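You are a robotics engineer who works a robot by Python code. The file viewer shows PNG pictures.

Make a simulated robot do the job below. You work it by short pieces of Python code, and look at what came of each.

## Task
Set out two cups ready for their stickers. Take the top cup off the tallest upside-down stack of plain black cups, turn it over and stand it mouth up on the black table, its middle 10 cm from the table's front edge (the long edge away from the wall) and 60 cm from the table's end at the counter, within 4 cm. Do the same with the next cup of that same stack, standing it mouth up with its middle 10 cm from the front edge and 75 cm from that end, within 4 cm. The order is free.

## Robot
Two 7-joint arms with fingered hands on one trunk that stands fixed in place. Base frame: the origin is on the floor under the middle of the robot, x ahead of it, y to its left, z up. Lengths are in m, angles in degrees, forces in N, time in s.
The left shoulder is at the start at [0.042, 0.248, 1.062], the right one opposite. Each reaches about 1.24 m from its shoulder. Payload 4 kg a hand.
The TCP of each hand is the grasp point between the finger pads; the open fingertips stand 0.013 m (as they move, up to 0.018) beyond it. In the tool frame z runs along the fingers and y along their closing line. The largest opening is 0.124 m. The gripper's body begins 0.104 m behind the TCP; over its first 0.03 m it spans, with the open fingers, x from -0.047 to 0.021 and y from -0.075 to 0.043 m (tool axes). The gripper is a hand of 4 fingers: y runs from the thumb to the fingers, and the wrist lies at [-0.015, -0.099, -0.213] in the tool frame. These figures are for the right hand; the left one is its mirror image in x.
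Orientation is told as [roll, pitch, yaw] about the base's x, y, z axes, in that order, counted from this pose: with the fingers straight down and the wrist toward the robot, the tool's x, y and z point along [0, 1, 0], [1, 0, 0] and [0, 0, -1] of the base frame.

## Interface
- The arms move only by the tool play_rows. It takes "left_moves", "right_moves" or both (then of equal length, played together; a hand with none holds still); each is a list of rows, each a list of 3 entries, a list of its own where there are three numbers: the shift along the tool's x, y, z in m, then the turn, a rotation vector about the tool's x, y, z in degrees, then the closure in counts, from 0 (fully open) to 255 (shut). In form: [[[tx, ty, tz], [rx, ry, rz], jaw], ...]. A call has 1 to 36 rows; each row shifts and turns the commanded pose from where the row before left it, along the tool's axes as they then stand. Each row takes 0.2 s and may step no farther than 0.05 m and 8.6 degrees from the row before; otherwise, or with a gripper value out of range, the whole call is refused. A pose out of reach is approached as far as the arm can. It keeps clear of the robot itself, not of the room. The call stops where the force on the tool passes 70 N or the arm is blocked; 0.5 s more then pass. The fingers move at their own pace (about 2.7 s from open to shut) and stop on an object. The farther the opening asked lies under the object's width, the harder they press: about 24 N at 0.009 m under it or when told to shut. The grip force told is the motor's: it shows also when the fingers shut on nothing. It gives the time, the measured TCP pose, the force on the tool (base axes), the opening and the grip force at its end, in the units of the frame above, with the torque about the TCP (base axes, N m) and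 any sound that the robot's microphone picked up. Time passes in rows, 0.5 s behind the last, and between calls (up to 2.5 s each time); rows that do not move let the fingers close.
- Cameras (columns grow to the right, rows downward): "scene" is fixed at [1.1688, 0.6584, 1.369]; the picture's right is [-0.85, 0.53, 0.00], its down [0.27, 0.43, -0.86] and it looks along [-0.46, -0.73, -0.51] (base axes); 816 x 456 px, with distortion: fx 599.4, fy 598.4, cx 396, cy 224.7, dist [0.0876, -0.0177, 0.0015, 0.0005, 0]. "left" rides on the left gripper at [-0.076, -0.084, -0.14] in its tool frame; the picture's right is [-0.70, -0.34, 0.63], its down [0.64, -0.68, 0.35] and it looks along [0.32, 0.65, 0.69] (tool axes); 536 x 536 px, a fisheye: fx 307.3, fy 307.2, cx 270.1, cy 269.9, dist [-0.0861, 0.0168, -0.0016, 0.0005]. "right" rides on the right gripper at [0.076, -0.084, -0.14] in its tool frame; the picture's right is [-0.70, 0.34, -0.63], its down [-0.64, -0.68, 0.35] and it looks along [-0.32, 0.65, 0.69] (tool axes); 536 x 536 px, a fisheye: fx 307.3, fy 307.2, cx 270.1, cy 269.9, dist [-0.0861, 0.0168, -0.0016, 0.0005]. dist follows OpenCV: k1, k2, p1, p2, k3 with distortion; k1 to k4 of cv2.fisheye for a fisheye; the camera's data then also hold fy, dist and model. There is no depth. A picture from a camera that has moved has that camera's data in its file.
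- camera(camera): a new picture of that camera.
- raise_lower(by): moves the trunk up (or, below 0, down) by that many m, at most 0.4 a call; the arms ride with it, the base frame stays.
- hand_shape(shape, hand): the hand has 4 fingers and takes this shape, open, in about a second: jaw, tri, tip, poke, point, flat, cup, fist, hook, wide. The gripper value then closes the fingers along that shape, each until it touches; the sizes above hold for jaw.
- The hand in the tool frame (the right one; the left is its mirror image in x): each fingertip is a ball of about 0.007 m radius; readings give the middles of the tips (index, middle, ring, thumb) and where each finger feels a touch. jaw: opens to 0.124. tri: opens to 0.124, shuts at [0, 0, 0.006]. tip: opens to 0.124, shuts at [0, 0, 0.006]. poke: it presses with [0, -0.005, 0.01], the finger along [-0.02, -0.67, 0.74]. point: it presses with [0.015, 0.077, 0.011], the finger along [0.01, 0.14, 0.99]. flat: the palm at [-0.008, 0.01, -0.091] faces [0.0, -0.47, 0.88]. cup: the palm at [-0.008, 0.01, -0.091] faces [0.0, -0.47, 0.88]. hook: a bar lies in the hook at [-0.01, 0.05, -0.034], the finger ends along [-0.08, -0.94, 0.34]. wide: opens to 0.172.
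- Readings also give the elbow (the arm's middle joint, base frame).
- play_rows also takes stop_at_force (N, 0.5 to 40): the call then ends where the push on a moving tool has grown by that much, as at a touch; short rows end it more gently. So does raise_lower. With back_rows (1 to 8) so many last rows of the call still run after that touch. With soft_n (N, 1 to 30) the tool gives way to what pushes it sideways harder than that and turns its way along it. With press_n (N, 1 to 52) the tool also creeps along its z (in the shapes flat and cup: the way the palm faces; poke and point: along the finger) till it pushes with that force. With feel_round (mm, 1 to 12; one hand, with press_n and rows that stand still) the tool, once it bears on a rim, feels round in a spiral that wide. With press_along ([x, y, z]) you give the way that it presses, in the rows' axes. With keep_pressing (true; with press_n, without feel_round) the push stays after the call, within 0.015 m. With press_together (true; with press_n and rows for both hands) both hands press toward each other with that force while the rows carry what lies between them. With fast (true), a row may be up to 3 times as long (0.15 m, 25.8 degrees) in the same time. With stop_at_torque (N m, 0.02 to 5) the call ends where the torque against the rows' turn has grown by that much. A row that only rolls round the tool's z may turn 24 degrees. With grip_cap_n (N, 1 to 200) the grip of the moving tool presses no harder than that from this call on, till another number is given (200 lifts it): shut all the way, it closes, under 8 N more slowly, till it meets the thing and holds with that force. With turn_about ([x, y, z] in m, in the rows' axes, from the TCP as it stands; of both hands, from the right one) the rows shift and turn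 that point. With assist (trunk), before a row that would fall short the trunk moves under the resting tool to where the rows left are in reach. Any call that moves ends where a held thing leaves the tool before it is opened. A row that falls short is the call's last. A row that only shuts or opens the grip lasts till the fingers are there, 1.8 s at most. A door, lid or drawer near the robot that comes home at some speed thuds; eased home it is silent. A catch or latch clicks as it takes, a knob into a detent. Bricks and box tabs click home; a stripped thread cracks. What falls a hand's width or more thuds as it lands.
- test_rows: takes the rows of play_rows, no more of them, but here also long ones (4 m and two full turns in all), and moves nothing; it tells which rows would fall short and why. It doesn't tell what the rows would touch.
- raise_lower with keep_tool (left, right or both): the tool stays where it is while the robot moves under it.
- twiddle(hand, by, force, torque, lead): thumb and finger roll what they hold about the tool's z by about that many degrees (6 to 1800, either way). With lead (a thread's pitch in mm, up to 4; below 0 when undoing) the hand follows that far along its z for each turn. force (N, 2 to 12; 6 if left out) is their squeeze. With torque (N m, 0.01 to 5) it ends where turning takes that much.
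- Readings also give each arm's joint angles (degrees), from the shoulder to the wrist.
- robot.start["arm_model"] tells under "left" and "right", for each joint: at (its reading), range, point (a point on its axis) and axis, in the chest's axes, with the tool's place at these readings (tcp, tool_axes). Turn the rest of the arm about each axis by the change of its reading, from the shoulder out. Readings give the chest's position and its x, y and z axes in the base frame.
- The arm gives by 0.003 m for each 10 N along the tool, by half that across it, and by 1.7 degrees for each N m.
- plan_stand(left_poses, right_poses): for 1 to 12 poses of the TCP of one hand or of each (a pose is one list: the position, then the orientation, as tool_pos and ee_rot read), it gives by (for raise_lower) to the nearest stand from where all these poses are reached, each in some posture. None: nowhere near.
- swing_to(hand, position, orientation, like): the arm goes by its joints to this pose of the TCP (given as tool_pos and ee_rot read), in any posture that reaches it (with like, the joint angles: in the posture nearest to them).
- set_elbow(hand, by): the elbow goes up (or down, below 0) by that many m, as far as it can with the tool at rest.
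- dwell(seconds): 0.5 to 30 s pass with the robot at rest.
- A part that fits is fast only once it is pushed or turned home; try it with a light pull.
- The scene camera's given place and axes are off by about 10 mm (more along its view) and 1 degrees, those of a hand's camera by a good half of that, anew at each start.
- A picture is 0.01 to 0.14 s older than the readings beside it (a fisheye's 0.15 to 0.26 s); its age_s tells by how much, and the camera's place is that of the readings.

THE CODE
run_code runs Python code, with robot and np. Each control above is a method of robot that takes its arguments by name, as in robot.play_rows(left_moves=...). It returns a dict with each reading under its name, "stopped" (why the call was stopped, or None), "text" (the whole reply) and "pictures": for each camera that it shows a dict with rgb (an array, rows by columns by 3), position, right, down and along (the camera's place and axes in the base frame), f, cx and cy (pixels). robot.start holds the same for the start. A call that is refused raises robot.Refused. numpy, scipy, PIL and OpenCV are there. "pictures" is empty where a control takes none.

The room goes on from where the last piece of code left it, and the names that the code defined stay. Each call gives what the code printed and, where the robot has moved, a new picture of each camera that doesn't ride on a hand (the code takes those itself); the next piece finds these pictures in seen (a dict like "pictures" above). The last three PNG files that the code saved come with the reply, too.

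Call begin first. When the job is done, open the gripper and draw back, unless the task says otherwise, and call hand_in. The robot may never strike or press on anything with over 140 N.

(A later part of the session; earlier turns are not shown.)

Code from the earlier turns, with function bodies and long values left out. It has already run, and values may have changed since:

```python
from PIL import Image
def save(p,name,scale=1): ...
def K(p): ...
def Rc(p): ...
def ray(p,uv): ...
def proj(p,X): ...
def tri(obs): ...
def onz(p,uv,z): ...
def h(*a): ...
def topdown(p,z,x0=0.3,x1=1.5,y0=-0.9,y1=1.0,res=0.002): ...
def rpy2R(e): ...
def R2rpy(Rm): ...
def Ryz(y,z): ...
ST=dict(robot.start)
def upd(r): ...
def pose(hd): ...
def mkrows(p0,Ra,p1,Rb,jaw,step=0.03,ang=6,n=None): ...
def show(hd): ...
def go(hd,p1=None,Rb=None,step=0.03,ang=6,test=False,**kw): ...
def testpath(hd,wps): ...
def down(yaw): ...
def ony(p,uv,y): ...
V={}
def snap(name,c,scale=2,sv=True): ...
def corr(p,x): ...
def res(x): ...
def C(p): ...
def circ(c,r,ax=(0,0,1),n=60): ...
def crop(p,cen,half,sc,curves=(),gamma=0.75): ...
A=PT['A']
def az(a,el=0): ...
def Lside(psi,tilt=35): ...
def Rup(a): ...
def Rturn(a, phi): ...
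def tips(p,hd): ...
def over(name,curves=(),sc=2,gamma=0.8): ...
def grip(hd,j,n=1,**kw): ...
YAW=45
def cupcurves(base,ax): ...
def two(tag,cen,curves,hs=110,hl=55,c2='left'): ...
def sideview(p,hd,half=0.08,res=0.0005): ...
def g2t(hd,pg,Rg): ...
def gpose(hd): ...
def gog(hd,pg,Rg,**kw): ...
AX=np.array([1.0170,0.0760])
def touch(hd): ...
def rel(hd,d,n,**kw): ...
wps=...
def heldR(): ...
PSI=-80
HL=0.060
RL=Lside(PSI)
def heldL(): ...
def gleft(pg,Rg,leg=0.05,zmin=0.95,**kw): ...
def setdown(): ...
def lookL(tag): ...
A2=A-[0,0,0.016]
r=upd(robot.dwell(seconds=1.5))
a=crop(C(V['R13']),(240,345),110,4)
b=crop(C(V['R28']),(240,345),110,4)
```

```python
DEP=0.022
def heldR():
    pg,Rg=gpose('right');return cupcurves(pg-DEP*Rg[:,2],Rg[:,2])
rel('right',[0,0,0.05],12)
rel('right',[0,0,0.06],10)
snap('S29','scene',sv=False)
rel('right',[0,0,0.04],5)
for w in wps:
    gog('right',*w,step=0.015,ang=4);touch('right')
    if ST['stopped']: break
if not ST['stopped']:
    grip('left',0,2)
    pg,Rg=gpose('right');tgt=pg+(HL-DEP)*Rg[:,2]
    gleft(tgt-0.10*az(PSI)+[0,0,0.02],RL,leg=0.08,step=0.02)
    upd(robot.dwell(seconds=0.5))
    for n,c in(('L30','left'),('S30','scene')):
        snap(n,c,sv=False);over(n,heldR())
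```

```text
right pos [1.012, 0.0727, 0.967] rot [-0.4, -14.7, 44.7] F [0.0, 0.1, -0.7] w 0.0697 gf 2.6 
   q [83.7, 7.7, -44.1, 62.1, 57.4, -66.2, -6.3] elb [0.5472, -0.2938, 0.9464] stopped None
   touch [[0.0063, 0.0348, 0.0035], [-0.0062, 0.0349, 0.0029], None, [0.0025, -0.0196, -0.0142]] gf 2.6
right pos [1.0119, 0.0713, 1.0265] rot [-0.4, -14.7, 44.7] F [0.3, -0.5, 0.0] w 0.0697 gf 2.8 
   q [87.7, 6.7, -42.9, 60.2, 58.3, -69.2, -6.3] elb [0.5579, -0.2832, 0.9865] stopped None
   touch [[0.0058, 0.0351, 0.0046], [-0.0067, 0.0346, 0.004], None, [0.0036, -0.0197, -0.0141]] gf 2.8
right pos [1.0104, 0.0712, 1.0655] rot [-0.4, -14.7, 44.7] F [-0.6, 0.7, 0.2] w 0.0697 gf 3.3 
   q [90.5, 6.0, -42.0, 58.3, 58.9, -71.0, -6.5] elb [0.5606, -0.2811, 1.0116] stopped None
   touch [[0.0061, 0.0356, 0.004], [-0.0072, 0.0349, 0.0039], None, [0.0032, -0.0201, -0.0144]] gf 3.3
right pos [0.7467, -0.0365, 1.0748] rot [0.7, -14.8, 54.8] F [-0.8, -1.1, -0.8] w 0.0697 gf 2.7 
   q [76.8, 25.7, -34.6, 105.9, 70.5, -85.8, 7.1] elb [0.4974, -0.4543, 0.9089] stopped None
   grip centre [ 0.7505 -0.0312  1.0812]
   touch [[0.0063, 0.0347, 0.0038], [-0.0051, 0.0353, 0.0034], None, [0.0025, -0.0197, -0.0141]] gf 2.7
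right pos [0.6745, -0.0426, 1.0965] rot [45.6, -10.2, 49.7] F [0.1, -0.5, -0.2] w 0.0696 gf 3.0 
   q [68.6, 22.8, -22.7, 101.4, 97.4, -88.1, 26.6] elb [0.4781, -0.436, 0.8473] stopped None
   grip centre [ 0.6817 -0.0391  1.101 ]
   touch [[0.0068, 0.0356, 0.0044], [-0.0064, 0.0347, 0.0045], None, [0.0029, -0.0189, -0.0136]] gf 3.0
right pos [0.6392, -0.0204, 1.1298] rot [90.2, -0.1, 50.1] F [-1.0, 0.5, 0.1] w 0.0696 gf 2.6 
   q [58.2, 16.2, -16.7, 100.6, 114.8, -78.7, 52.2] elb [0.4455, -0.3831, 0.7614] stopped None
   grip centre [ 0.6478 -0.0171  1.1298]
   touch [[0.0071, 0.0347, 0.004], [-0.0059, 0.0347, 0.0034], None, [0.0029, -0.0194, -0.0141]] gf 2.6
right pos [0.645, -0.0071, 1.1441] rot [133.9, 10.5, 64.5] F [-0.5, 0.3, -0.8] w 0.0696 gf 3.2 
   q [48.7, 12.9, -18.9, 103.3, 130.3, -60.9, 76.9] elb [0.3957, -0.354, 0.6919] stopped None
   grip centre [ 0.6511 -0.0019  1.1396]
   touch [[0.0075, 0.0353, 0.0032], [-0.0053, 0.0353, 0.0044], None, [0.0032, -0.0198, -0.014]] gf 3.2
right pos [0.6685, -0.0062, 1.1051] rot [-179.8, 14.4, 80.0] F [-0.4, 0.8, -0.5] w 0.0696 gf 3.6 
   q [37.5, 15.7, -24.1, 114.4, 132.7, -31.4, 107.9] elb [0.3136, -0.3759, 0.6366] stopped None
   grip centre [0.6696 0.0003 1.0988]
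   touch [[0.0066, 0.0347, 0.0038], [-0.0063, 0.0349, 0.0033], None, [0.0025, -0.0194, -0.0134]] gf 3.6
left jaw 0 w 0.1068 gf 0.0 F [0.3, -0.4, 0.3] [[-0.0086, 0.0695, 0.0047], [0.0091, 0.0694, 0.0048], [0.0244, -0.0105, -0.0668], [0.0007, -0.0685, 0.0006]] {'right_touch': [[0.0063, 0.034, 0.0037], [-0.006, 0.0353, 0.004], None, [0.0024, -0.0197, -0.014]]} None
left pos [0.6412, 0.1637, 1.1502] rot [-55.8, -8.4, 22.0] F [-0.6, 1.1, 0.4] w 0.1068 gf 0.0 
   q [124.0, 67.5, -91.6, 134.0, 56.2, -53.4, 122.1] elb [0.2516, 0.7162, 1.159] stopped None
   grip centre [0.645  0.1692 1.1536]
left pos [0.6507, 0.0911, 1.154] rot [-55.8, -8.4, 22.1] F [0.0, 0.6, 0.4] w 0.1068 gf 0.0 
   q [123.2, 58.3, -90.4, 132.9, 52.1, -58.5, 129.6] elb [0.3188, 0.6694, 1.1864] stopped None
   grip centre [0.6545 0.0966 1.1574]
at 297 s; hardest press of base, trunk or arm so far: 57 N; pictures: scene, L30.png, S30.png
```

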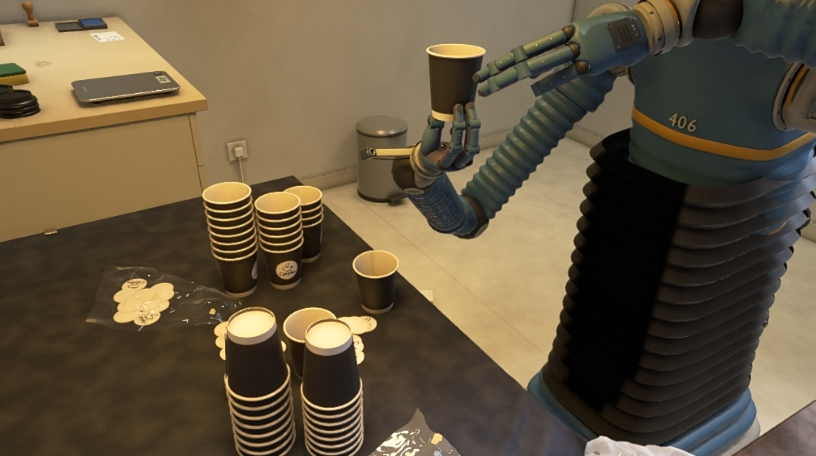

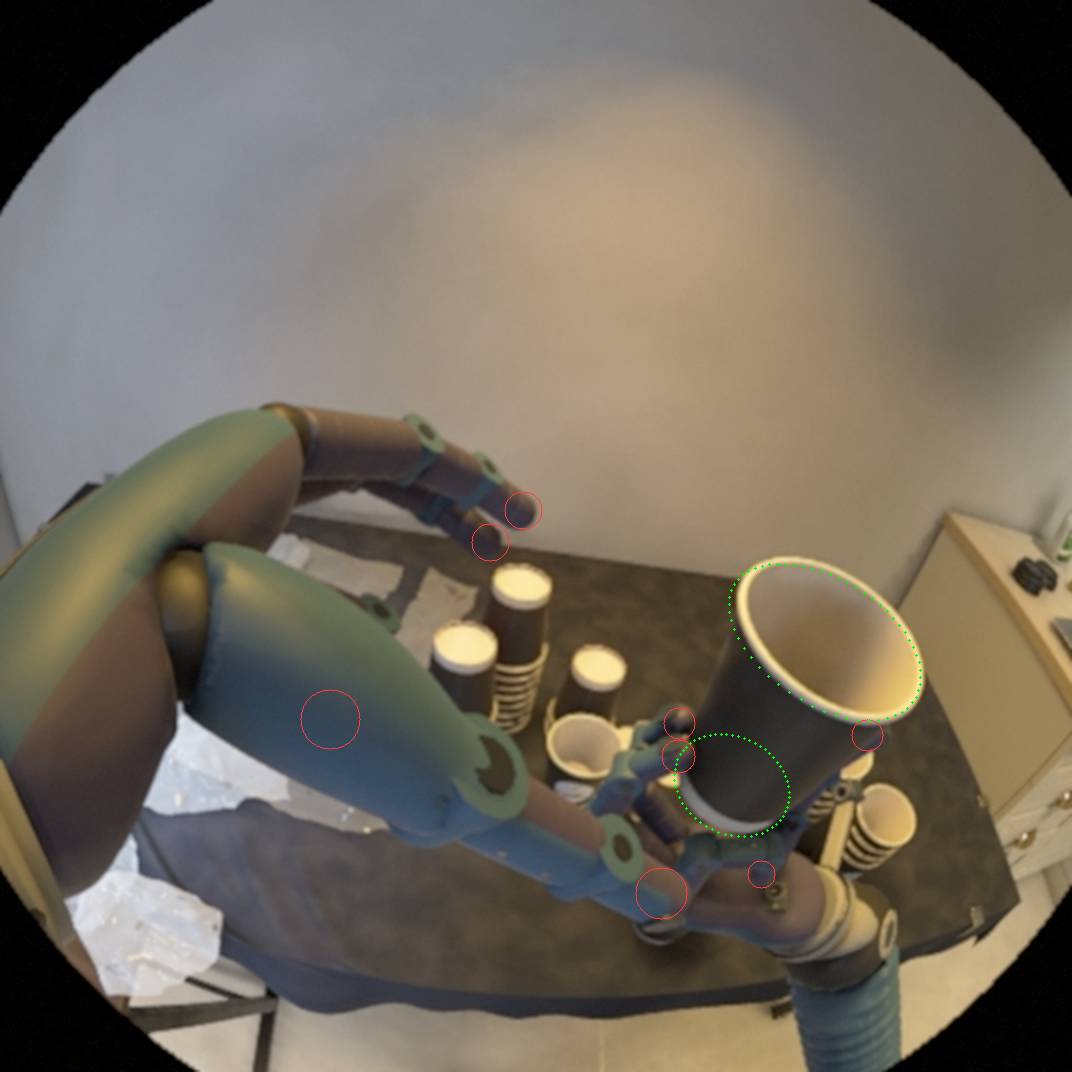

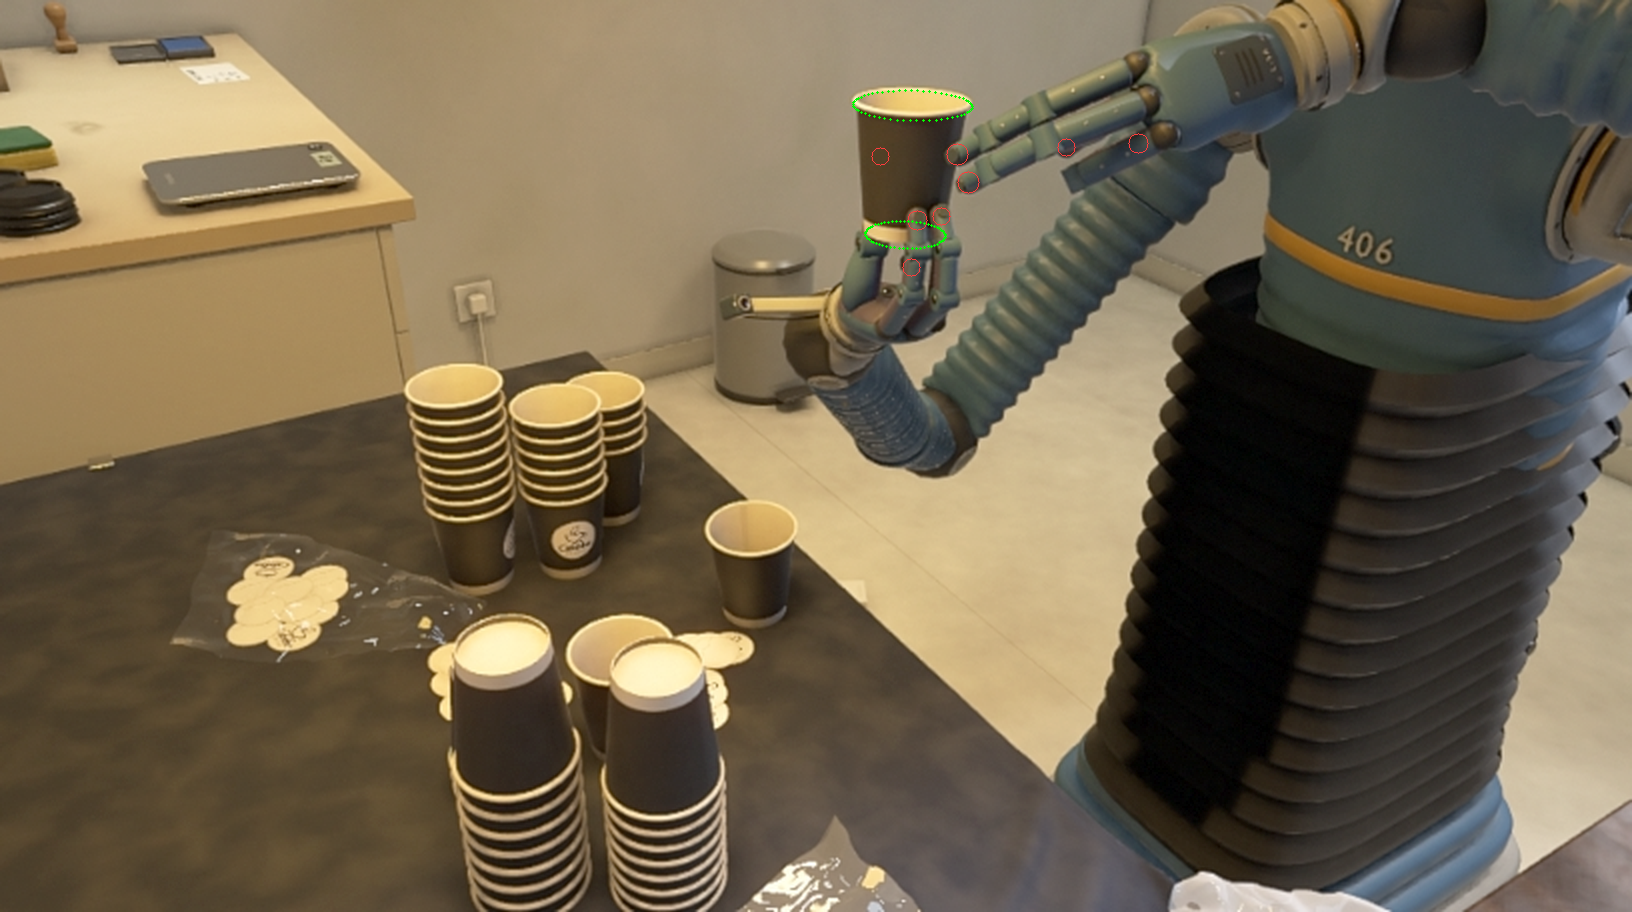

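```python
pg,Rg=gpose('right');tgt=pg+(HL-DEP)*Rg[:,2]+np.array([0.0005,-0.001,0.002])
gog('left',tgt-0.04*az(PSI)+[0,0,0.005],RL,step=0.01,stop_at_force=4)
gog('left',tgt,RL,step=0.006,stop_at_force=4)
upd(robot.dwell(seconds=0.5));print(tgt,gpose('left')[0],gpose('right')[0])
snap('L31','left',sv=False);snap('R31','right',sv=False)
def blend(n1,n2,c):
    a=crop(C(V[n1]),c,110,4);b=crop(C(V[n2]),c,110,4);return ((a.astype(float)*0.35+b*0.65)).astype(np.uint8)
Image.fromarray(np.hstack([blend('L17','L31',(280,340)),blend('R17','R31',(225,350))])).save('cmp.png')
```

```text
left pos [0.6571, 0.0354, 1.1392] rot [-56.1, -8.5, 22.2] F [-0.8, -0.2, 0.4] w 0.1068 gf 0.1 
   q [121.4, 51.2, -90.9, 132.0, 46.7, -61.7, 135.9] elb [0.3698, 0.6319, 1.1969] stopped None
   grip centre [0.6608 0.041  1.1426]
left pos [0.6663, -0.0057, 1.1353] rot [-56.1, -8.5, 22.2] F [-0.1, -0.3, -0.1] w 0.1068 gf 0.1 
   q [119.8, 45.8, -90.8, 129.9, 44.1, -64.0, 138.8] elb [0.4039, 0.5956, 1.2028] stopped None
   grip centre [ 0.67   -0.0001  1.1387]
[ 0.6703 -0.0007  1.1386] [ 0.67   -0.0006  1.1387] [0.6701 0.0007 1.0988]
at 307 s; hardest press of base, trunk or arm so far: 57 N; pictures: scene, cmp.png
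```

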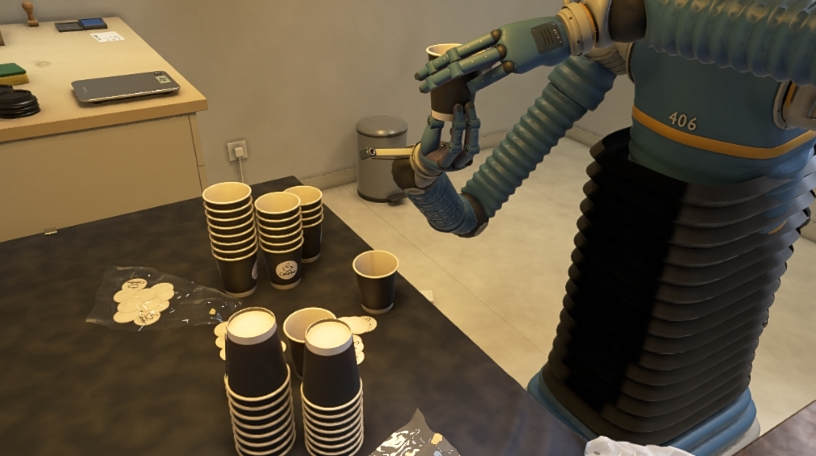

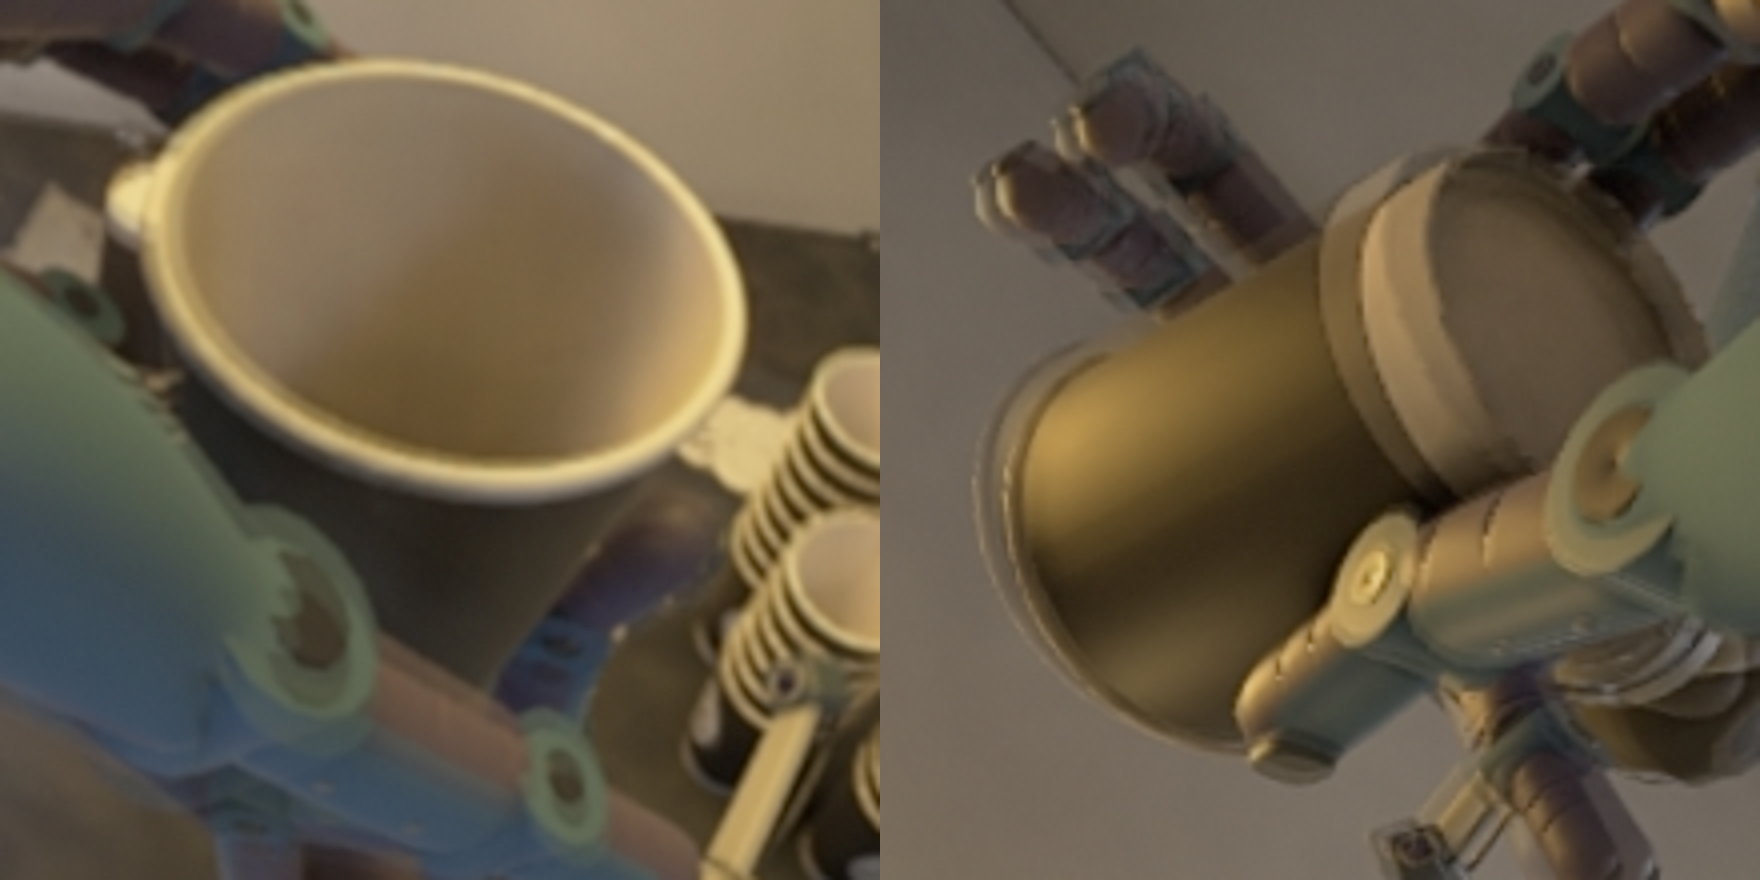

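```python
rel('left',-0.002*az(PSI+90),2)
grip('left',55,3,grip_cap_n=2.5)
for j in (68,76,84): grip('left',j,2,grip_cap_n=2.5)
for j in (94,108): grip('left',j,3,grip_cap_n=2.5)
r=upd(robot.dwell(seconds=1.5));touch('left');touch('right');print(r['left_mean force'],r['right_mean force'],r['left_gripper_width'])
snap('L32','left',sv=False);snap('R32','right',sv=False)
Image.fromarray(np.hstack([crop(C(V['L32']),(280,340),110,4,heldL()),crop(C(V['R32']),(225,350),110,4,heldL())])).save('z.png')
```

```text
left pos [0.6642, -0.0075, 1.1339] rot [-55.9, -8.0, 22.1] F [0.6, 0.0, 0.0] w 0.1068 gf 0.1 
   q [120.0, 45.6, -90.6, 129.9, 44.9, -64.4, 138.7] elb [0.4039, 0.5946, 1.2044] stopped None
   touch None gf 0.1
left jaw 55 w 0.1001 gf 0.1 F [0.7, 0.0, 0.6] [[-0.0078, 0.0561, 0.0052], [0.0091, 0.0568, 0.005], [0.0239, -0.0099, -0.0664], [0.0002, -0.0576, 0.0043]] {'right_touch': [[0.0072, 0.0349, 0.0042], [-0.0061, 0.034, 0.004], None, [0.0033, -0.0201, -0.014]]} None
left jaw 68 w 0.0909 gf 0.0 F [-0.2, -0.1, 0.8] [[-0.009, 0.0528, 0.005], [0.0092, 0.0523, 0.0048], [0.0247, -0.01, -0.067], [0.0001, -0.0539, 0.0071]] {'right_touch': [[0.0065, 0.035, 0.0042], [-0.0056, 0.035, 0.0038], None, [0.0033, -0.0202, -0.014]]} None
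left jaw 76 w 0.0874 gf 0.0 F [0.7, 0.2, -0.3] [[-0.009, 0.0505, 0.0048], [0.0095, 0.0501, 0.0063], [0.0246, -0.01, -0.0681], [0.0, -0.0531, 0.0062]] {'right_touch': [[0.0071, 0.0349, 0.0041], [-0.0061, 0.036, 0.0041], None, [0.0035, -0.021, -0.0145]]} None
left jaw 84 w 0.0841 gf 2.5 F [-1.2, -0.2, 0.3] [[-0.0091, 0.0482, 0.0046], [0.0092, 0.0469, 0.0057], [0.0237, -0.0104, -0.0698], [0.0001, -0.0491, 0.0046]] {'left_touch': [[-0.0088, 0.0413, 0.0029], None, None, [-0.0043, -0.0232, -0.0226]], 'right_touch': [[0.0079, 0.0349, 0.0046], [-0.0055, 0.0355, 0.0043], None, [0.0035, -0.0197, -0.0142]]} None
left jaw 94 w 0.0828 gf 2.7 F [-0.2, -0.5, -0.2] [[-0.009, 0.0462, 0.0042], [0.0087, 0.0452, 0.0047], [0.0232, -0.0092, -0.0716], [-0.0002, -0.0487, 0.005]] {'left_touch': [[-0.0088, 0.0421, 0.0039], None, None, [-0.0036, -0.0231, -0.0228]], 'right_touch': [[0.006, 0.0344, 0.0042], [-0.0061, 0.036, 0.0036], None, [0.0031, -0.0203, -0.014]]} None
left jaw 108 w 0.0829 gf 2.4 F [0.3, -0.2, 0.4] [[-0.009, 0.0462, 0.0042], [0.0087, 0.0452, 0.0047], [0.0232, -0.0092, -0.0716], [-0.0002, -0.0487, 0.005]] {'left_touch': [[-0.0089, 0.0422, 0.0038], None, None, [-0.0039, -0.0225, -0.0226]], 'right_touch': [[0.0059, 0.0352, 0.0038], [-0.0071, 0.0367, 0.0038], None, [0.003, -0.0199, -0.0142]]} None
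   touch [[-0.0087, 0.0417, 0.0044], None, None, [-0.0038, -0.0235, -0.0233]] gf 2.7
   touch [[0.0062, 0.0351, 0.0036], [-0.0072, 0.0352, 0.0042], None, [0.0033, -0.019, -0.0133]] gf 2.6
[0.01, -0.08, -0.05] [-0.02, 0.2, 0.3] 0.0824
at 318 s; hardest press of base, trunk or arm so far: 57 N; pictures: scene, z.png
```

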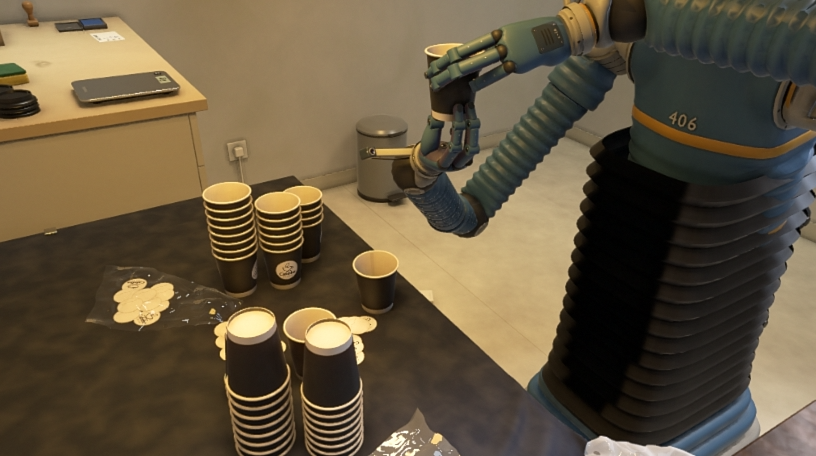

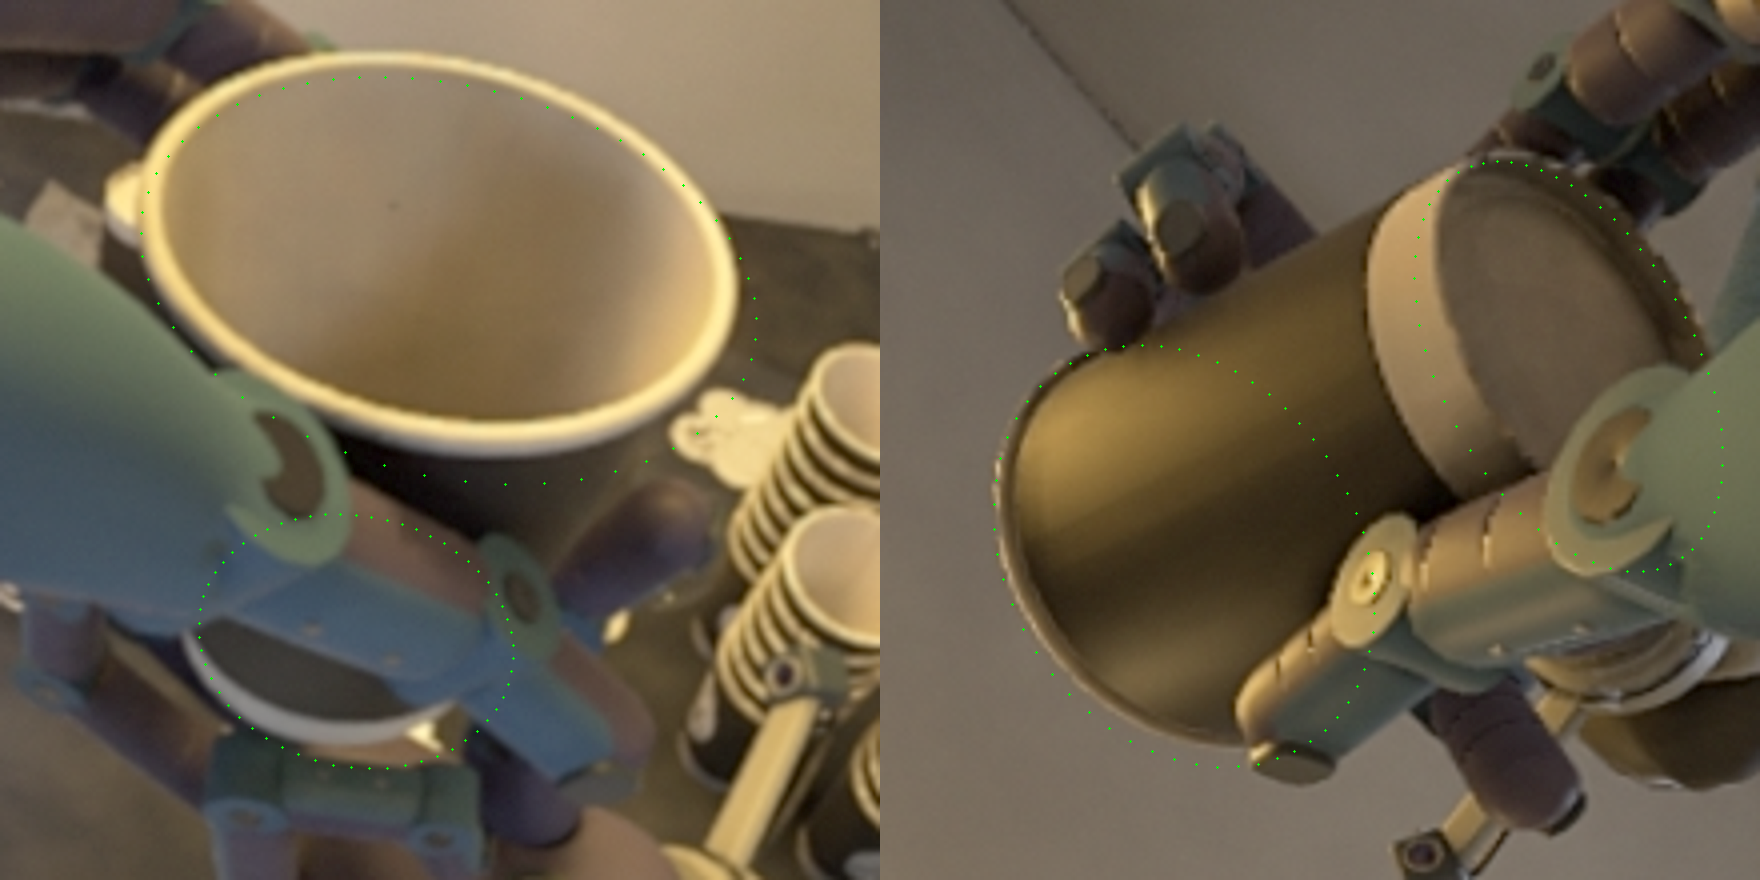

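```python
grip('left',120,4,grip_cap_n=3.3)
r=upd(robot.dwell(seconds=2));touch('left');touch('right');print(r['left_mean force'],r['right_mean force'],r['left_gripper_width'],r['left_fingertips'])
snap('L33','left',sv=False);snap('R33','right',sv=False)
Image.fromarray(np.hstack([crop(C(V['L33']),(280,340),110,4,heldL()),crop(C(V['R33']),(225,350),110,4,heldL())])).save('z.png')
```

```text
left jaw 120 w 0.0799 gf 3.4 F [0.3, 0.4, 0.7] [[-0.0097, 0.0465, 0.0054], [0.0093, 0.0454, 0.005], [0.024, -0.0082, -0.0739], [0.0003, -0.0472, 0.0056]] {'left_touch': [[-0.0095, 0.0408, 0.0038], [0.0078, 0.0397, 0.002], None, [-0.0036, -0.022, -0.0224]], 'right_touch': [[0.0056, 0.0347, 0.0042], [-0.0076, 0.0361, 0.004], None, [0.0029, -0.0205, -0.0143]]} None
   touch [[-0.0089, 0.0413, 0.0037], [0.007, 0.0387, 0.0034], None, [-0.0038, -0.0223, -0.0211]] gf 2.8
   touch [[0.0059, 0.0352, 0.004], [-0.0074, 0.0366, 0.0042], None, [0.0027, -0.0192, -0.0152]] gf 3.0
[0.18, 0.15, -0.07] [-0.06, -0.21, 0.1] 0.0797 [[-0.0097, 0.0465, 0.0054], [0.0092, 0.0433, 0.0043], [0.024, -0.0082, -0.0739], [0.0003, -0.0472, 0.0056]]
at 321 s; hardest press of base, trunk or arm so far: 57 N; pictures: scene, z.png
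```

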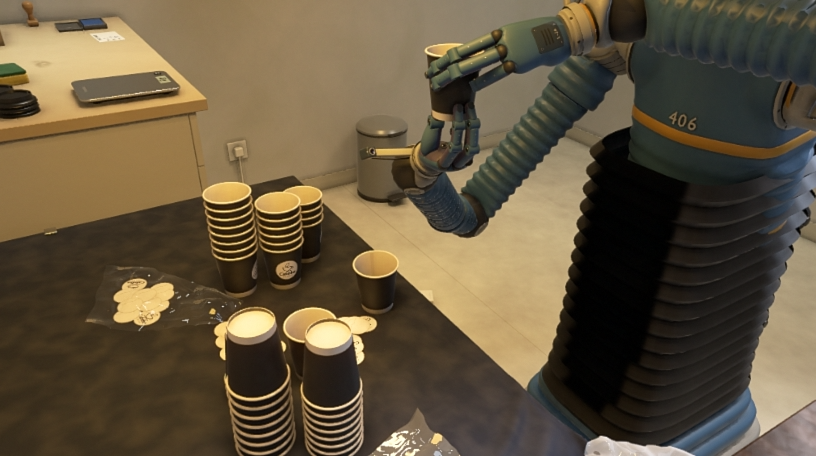

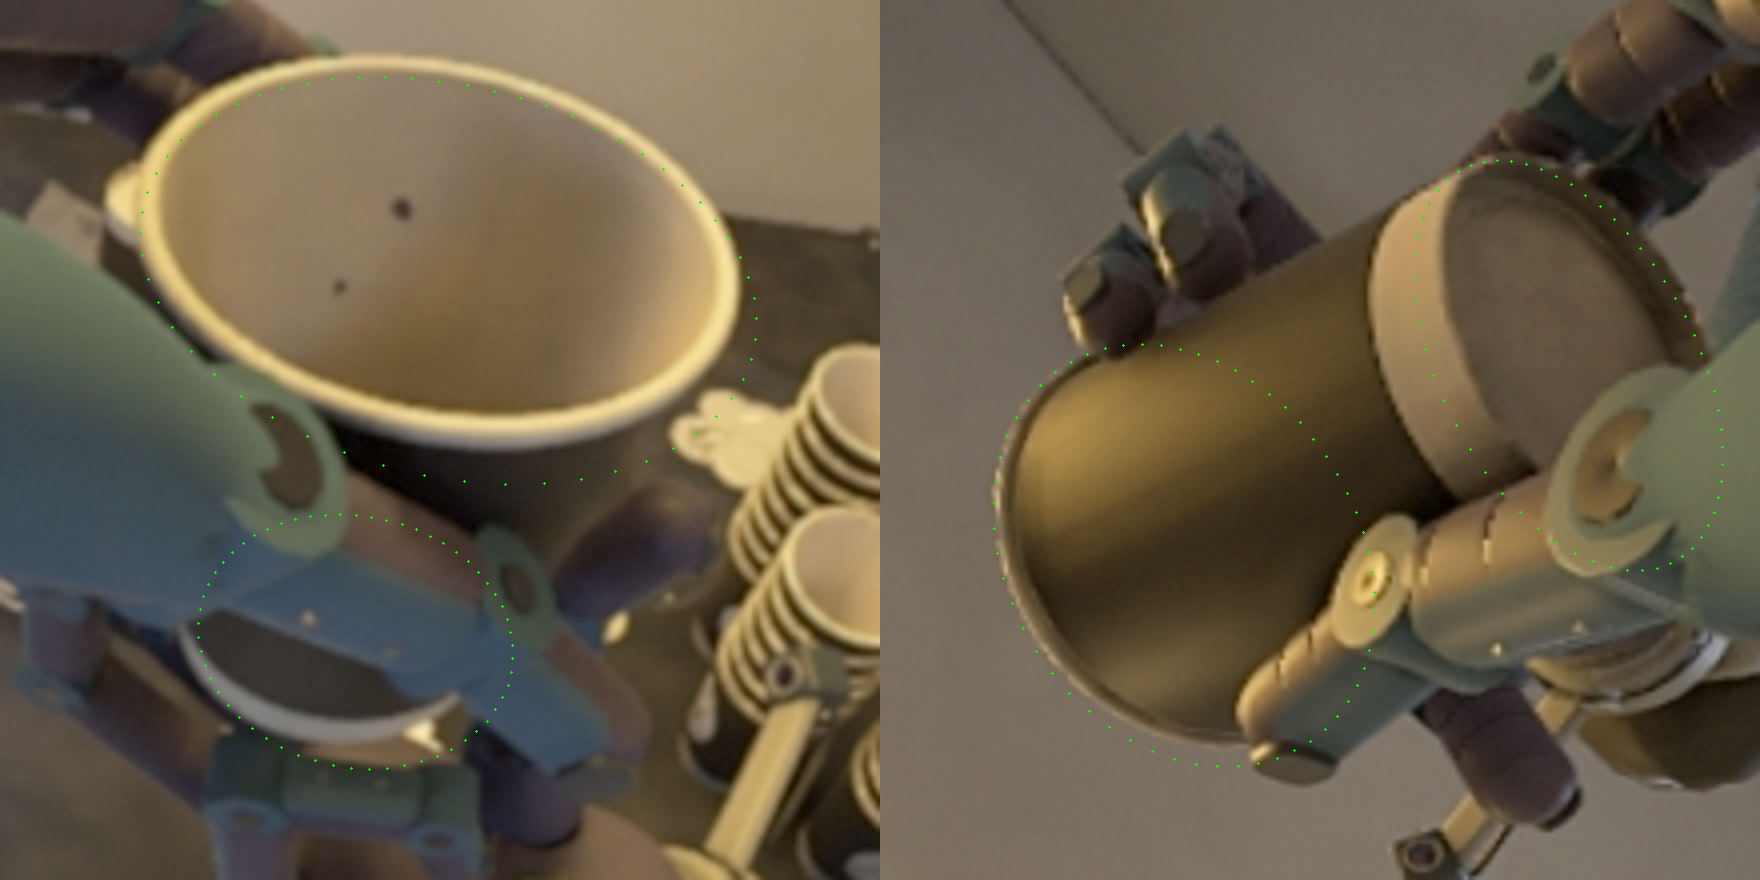

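```python
grip('right',100,3);grip('right',80,2);r=grip('right',45,3)
assert r.get('left_touch') and r['left_touch'][3] is not None
rel('left',[0,0,0.05],8)
gleft([0.70,0.20,1.17],RL,leg=0.1,step=0.015);touch('left')
for w in [wps[3],wps[2],wps[1]]:
    gog('right',*w)
gog('right',[0.66,-0.30,1.12],Rturn(45,0))
ok=gleft([0.744,0.062,1.0],RL,step=0.012,zmin=0.98)
if ok: ok=gleft([0.744,0.062,0.83],RL,leg=0.04,step=0.012,zmin=0.98)
touch('left');upd(robot.dwell(seconds=0.5))
snap('L34','left',sv=False);snap('S34','scene',sv=False);snap('R34','right',sv=False)
p=C(V['S34'])
Image.fromarray(np.hstack([crop(C(V['L34']),(280,340),110,4,heldL()),crop(p,proj(p,gpose('left')[0]),55,8,heldL())])).save('z.png')
over('R34',heldL())
```

```text
right jaw 100 w 0.074 gf 0.0 F [0.4, 0.1, 0.1] [[0.0092, 0.0448, 0.0048], [-0.0087, 0.0454, 0.0051], [-0.0238, -0.0109, -0.0667], [-0.0001, -0.0451, 0.0046]] {'left_touch': [[-0.0083, 0.0396, 0.0039], [0.0074, 0.0392, 0.0027], None, [-0.004, -0.0224, -0.0213]]} None
right jaw 80 w 0.0834 gf 0.1 F [-1.3, 0.7, -0.3] [[0.0092, 0.0494, 0.0047], [-0.009, 0.0488, 0.0046], [-0.0238, -0.0109, -0.0667], [-0.0013, -0.0494, 0.0034]] {'left_touch': [[-0.0092, 0.0397, 0.0037], [0.0076, 0.0386, 0.0034], None, [-0.004, -0.0224, -0.0206]]} None
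right jaw 45 w 0.1027 gf 0.0 F [0.1, -0.3, 0.7] [[0.0085, 0.0581, 0.0051], [-0.0091, 0.0576, 0.0046], [-0.0238, -0.0109, -0.0667], [0.0008, -0.0586, 0.0044]] {'left_touch': [[-0.009, 0.0404, 0.0044], [0.0084, 0.0381, 0.0029], None, [-0.0031, -0.022, -0.0214]]} None
left pos [0.6655, -0.0069, 1.1836] rot [-55.8, -8.0, 22.1] F [-0.5, 0.3, 0.4] w 0.0809 gf 3.8 
   q [124.3, 45.1, -89.1, 127.3, 51.4, -64.2, 135.6] elb [0.398, 0.59, 1.2315] stopped None
   touch [[-0.0085, 0.04, 0.0033], [0.0085, 0.038, 0.0028], None, [-0.0043, -0.0224, -0.0213]] gf 3.8
left pos [0.6748, 0.0593, 1.1781] rot [-55.9, -8.0, 22.1] F [-0.1, -1.0, -0.4] w 0.0809 gf 3.3 
   q [124.1, 52.9, -89.7, 128.0, 53.6, -59.5, 129.7] elb [0.3542, 0.639, 1.2041] stopped None
   grip centre [0.6786 0.0649 1.1814]
left pos [0.6866, 0.1275, 1.1737] rot [-55.8, -8.7, 22.1] F [0.1, 0.5, 0.0] w 0.0809 gf 3.2 
   q [123.5, 60.4, -90.6, 127.7, 56.0, -54.1, 122.4] elb [0.3047, 0.6819, 1.1817] stopped None
   grip centre [0.6903 0.133  1.1771]
left pos [0.6942, 0.1946, 1.1671] rot [-56.2, -8.1, 22.2] F [-0.4, 0.4, -1.0] w 0.0809 gf 3.1 
   q [123.3, 67.1, -91.3, 126.2, 60.8, -49.2, 114.4] elb [0.2574, 0.7108, 1.155] stopped None
   grip centre [0.698  0.2002 1.1704]
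   touch [[-0.0092, 0.0402, 0.0042], [0.0083, 0.0388, 0.0031], None, [-0.0046, -0.0214, -0.0213]] gf 3.1
right pos [0.6436, -0.0067, 1.145] rot [134.1, 10.0, 64.8] F [-0.2, 0.2, 0.1] w 0.1027 gf 0.1 
   q [48.6, 12.3, -18.6, 103.5, 130.0, -61.0, 77.2] elb [0.393, -0.3481, 0.6906] stopped None
   grip centre [ 0.6496 -0.0014  1.1405]
right pos [0.6411, -0.0218, 1.1292] rot [90.1, 0.2, 50.2] F [-0.4, -0.5, -0.2] w 0.1027 gf 0.1 
   q [59.3, 18.5, -19.1, 100.6, 117.0, -76.7, 51.5] elb [0.4467, -0.4013, 0.7708] stopped None
   grip centre [ 0.6497 -0.0185  1.1292]
right pos [0.6723, -0.0463, 1.0964] rot [46.0, -10.4, 49.3] F [0.5, 0.2, 0.0] w 0.1027 gf 0.0 
   q [69.4, 24.8, -24.7, 101.9, 99.0, -85.6, 26.9] elb [0.4753, -0.4524, 0.8546] stopped None
   grip centre [ 0.6795 -0.0429  1.1009]
right pos [0.653, -0.3001, 1.1139] rot [-0.1, -14.4, 45.2] F [0.6, -0.4, -0.6] w 0.1027 gf 0.1 
   q [69.2, 50.1, -17.1, 116.5, 85.1, -90.6, 6.3] elb [0.355, -0.6418, 0.922] stopped None
   grip centre [ 0.6577 -0.2954  1.1202]
left pos [0.7053, 0.1664, 1.1316] rot [-56.2, -8.1, 22.2] F [-0.9, 0.7, -0.3] w 0.0804 gf 3.4 
   q [119.0, 64.7, -91.6, 127.0, 53.5, -48.9, 119.8] elb [0.2816, 0.7005, 1.1502] stopped None
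   grip centre [0.7091 0.172  1.1349]
left pos [0.7133, 0.1396, 1.0989] rot [-55.7, -8.4, 22.0] F [0.4, 0.2, 0.7] w 0.0804 gf 3.4 
   q [117.4, 61.9, -93.4, 127.5, 47.2, -49.5, 124.9] elb [0.304, 0.6896, 1.1452] stopped None
   grip centre [0.7171 0.1451 1.1023]
left pos [0.7218, 0.1091, 1.0664] rot [-56.2, -8.4, 22.1] F [-0.1, 0.2, 1.0] w 0.0771 gf 3.7 
   q [113.8, 58.5, -93.9, 127.4, 40.5, -50.3, 130.1] elb [0.3338, 0.6732, 1.136] stopped None
   grip centre [0.7256 0.1147 1.0698]
left pos [0.7332, 0.0849, 1.0325] rot [-55.9, -8.0, 22.6] F [0.2, -0.6, -0.3] w 0.0787 gf 3.4 
   q [111.7, 55.1, -95.3, 126.7, 35.3, -51.8, 134.3] elb [0.3619, 0.654, 1.127] stopped None
   grip centre [0.7369 0.0905 1.0358]
left pos [0.7373, 0.0563, 0.9941] rot [-55.9, -8.8, 22.1] F [0.3, -0.2, 1.2] w 0.0787 gf 3.0 
   q [108.7, 52.0, -96.1, 126.2, 29.3, -52.9, 137.8] elb [0.3882, 0.6355, 1.1065] stopped None
   grip centre [0.741  0.0618 0.9975]
left pos [0.7415, 0.0553, 0.9611] rot [-56.0, -8.6, 22.1] F [-0.2, 0.3, 0.2] w 0.0787 gf 3.3 
   q [103.9, 51.8, -96.4, 125.8, 24.0, -52.3, 139.5] elb [0.3921, 0.6375, 1.0913] stopped None
   grip centre [0.7452 0.0608 0.9645]
left pos [0.7364, 0.0568, 0.9282] rot [-56.0, -8.6, 22.1] F [0.3, -0.8, 0.4] w 0.0764 gf 3.1 
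   q [100.4, 52.0, -96.9, 126.1, 19.4, -52.1, 141.2] elb [0.3899, 0.6344, 1.0671] stopped None
   grip centre [0.7401 0.0623 0.9316]
left pos [0.7377, 0.0557, 0.894] rot [-56.0, -8.6, 22.1] F [0.0, 0.7, 0.9] w 0.0758 gf 3.3 
   q [98.0, 51.7, -98.0, 125.5, 15.0, -51.6, 143.2] elb [0.395, 0.6315, 1.0503] stopped None
   grip centre [0.7414 0.0612 0.8974]
left pos [0.7377, 0.0567, 0.8592] rot [-55.4, -8.4, 22.0] F [-0.7, 0.1, 0.1] w 0.0759 gf 3.7 
   q [95.5, 51.4, -99.3, 124.7, 11.3, -51.0, 144.8] elb [0.3956, 0.6306, 1.0357] stopped None
   grip centre [0.7415 0.0622 0.8626]
left pos [0.7415, 0.0578, 0.8246] rot [-56.1, -8.4, 22.1] F [-0.2, -0.2, 0.0] w 0.0759 gf 3.2 
   q [91.4, 50.9, -99.1, 122.9, 6.3, -49.6, 146.9] elb [0.3939, 0.6292, 1.0125] stopped None
   grip centre [0.7453 0.0634 0.828 ]
   touch [[-0.0087, 0.0404, 0.0025], [0.0083, 0.0385, 0.003], None, [-0.004, -0.0223, -0.021]] gf 3.2
at 354 s; hardest press of base, trunk or arm so far: 57 N; pictures: scene, z.png, R34.png
```

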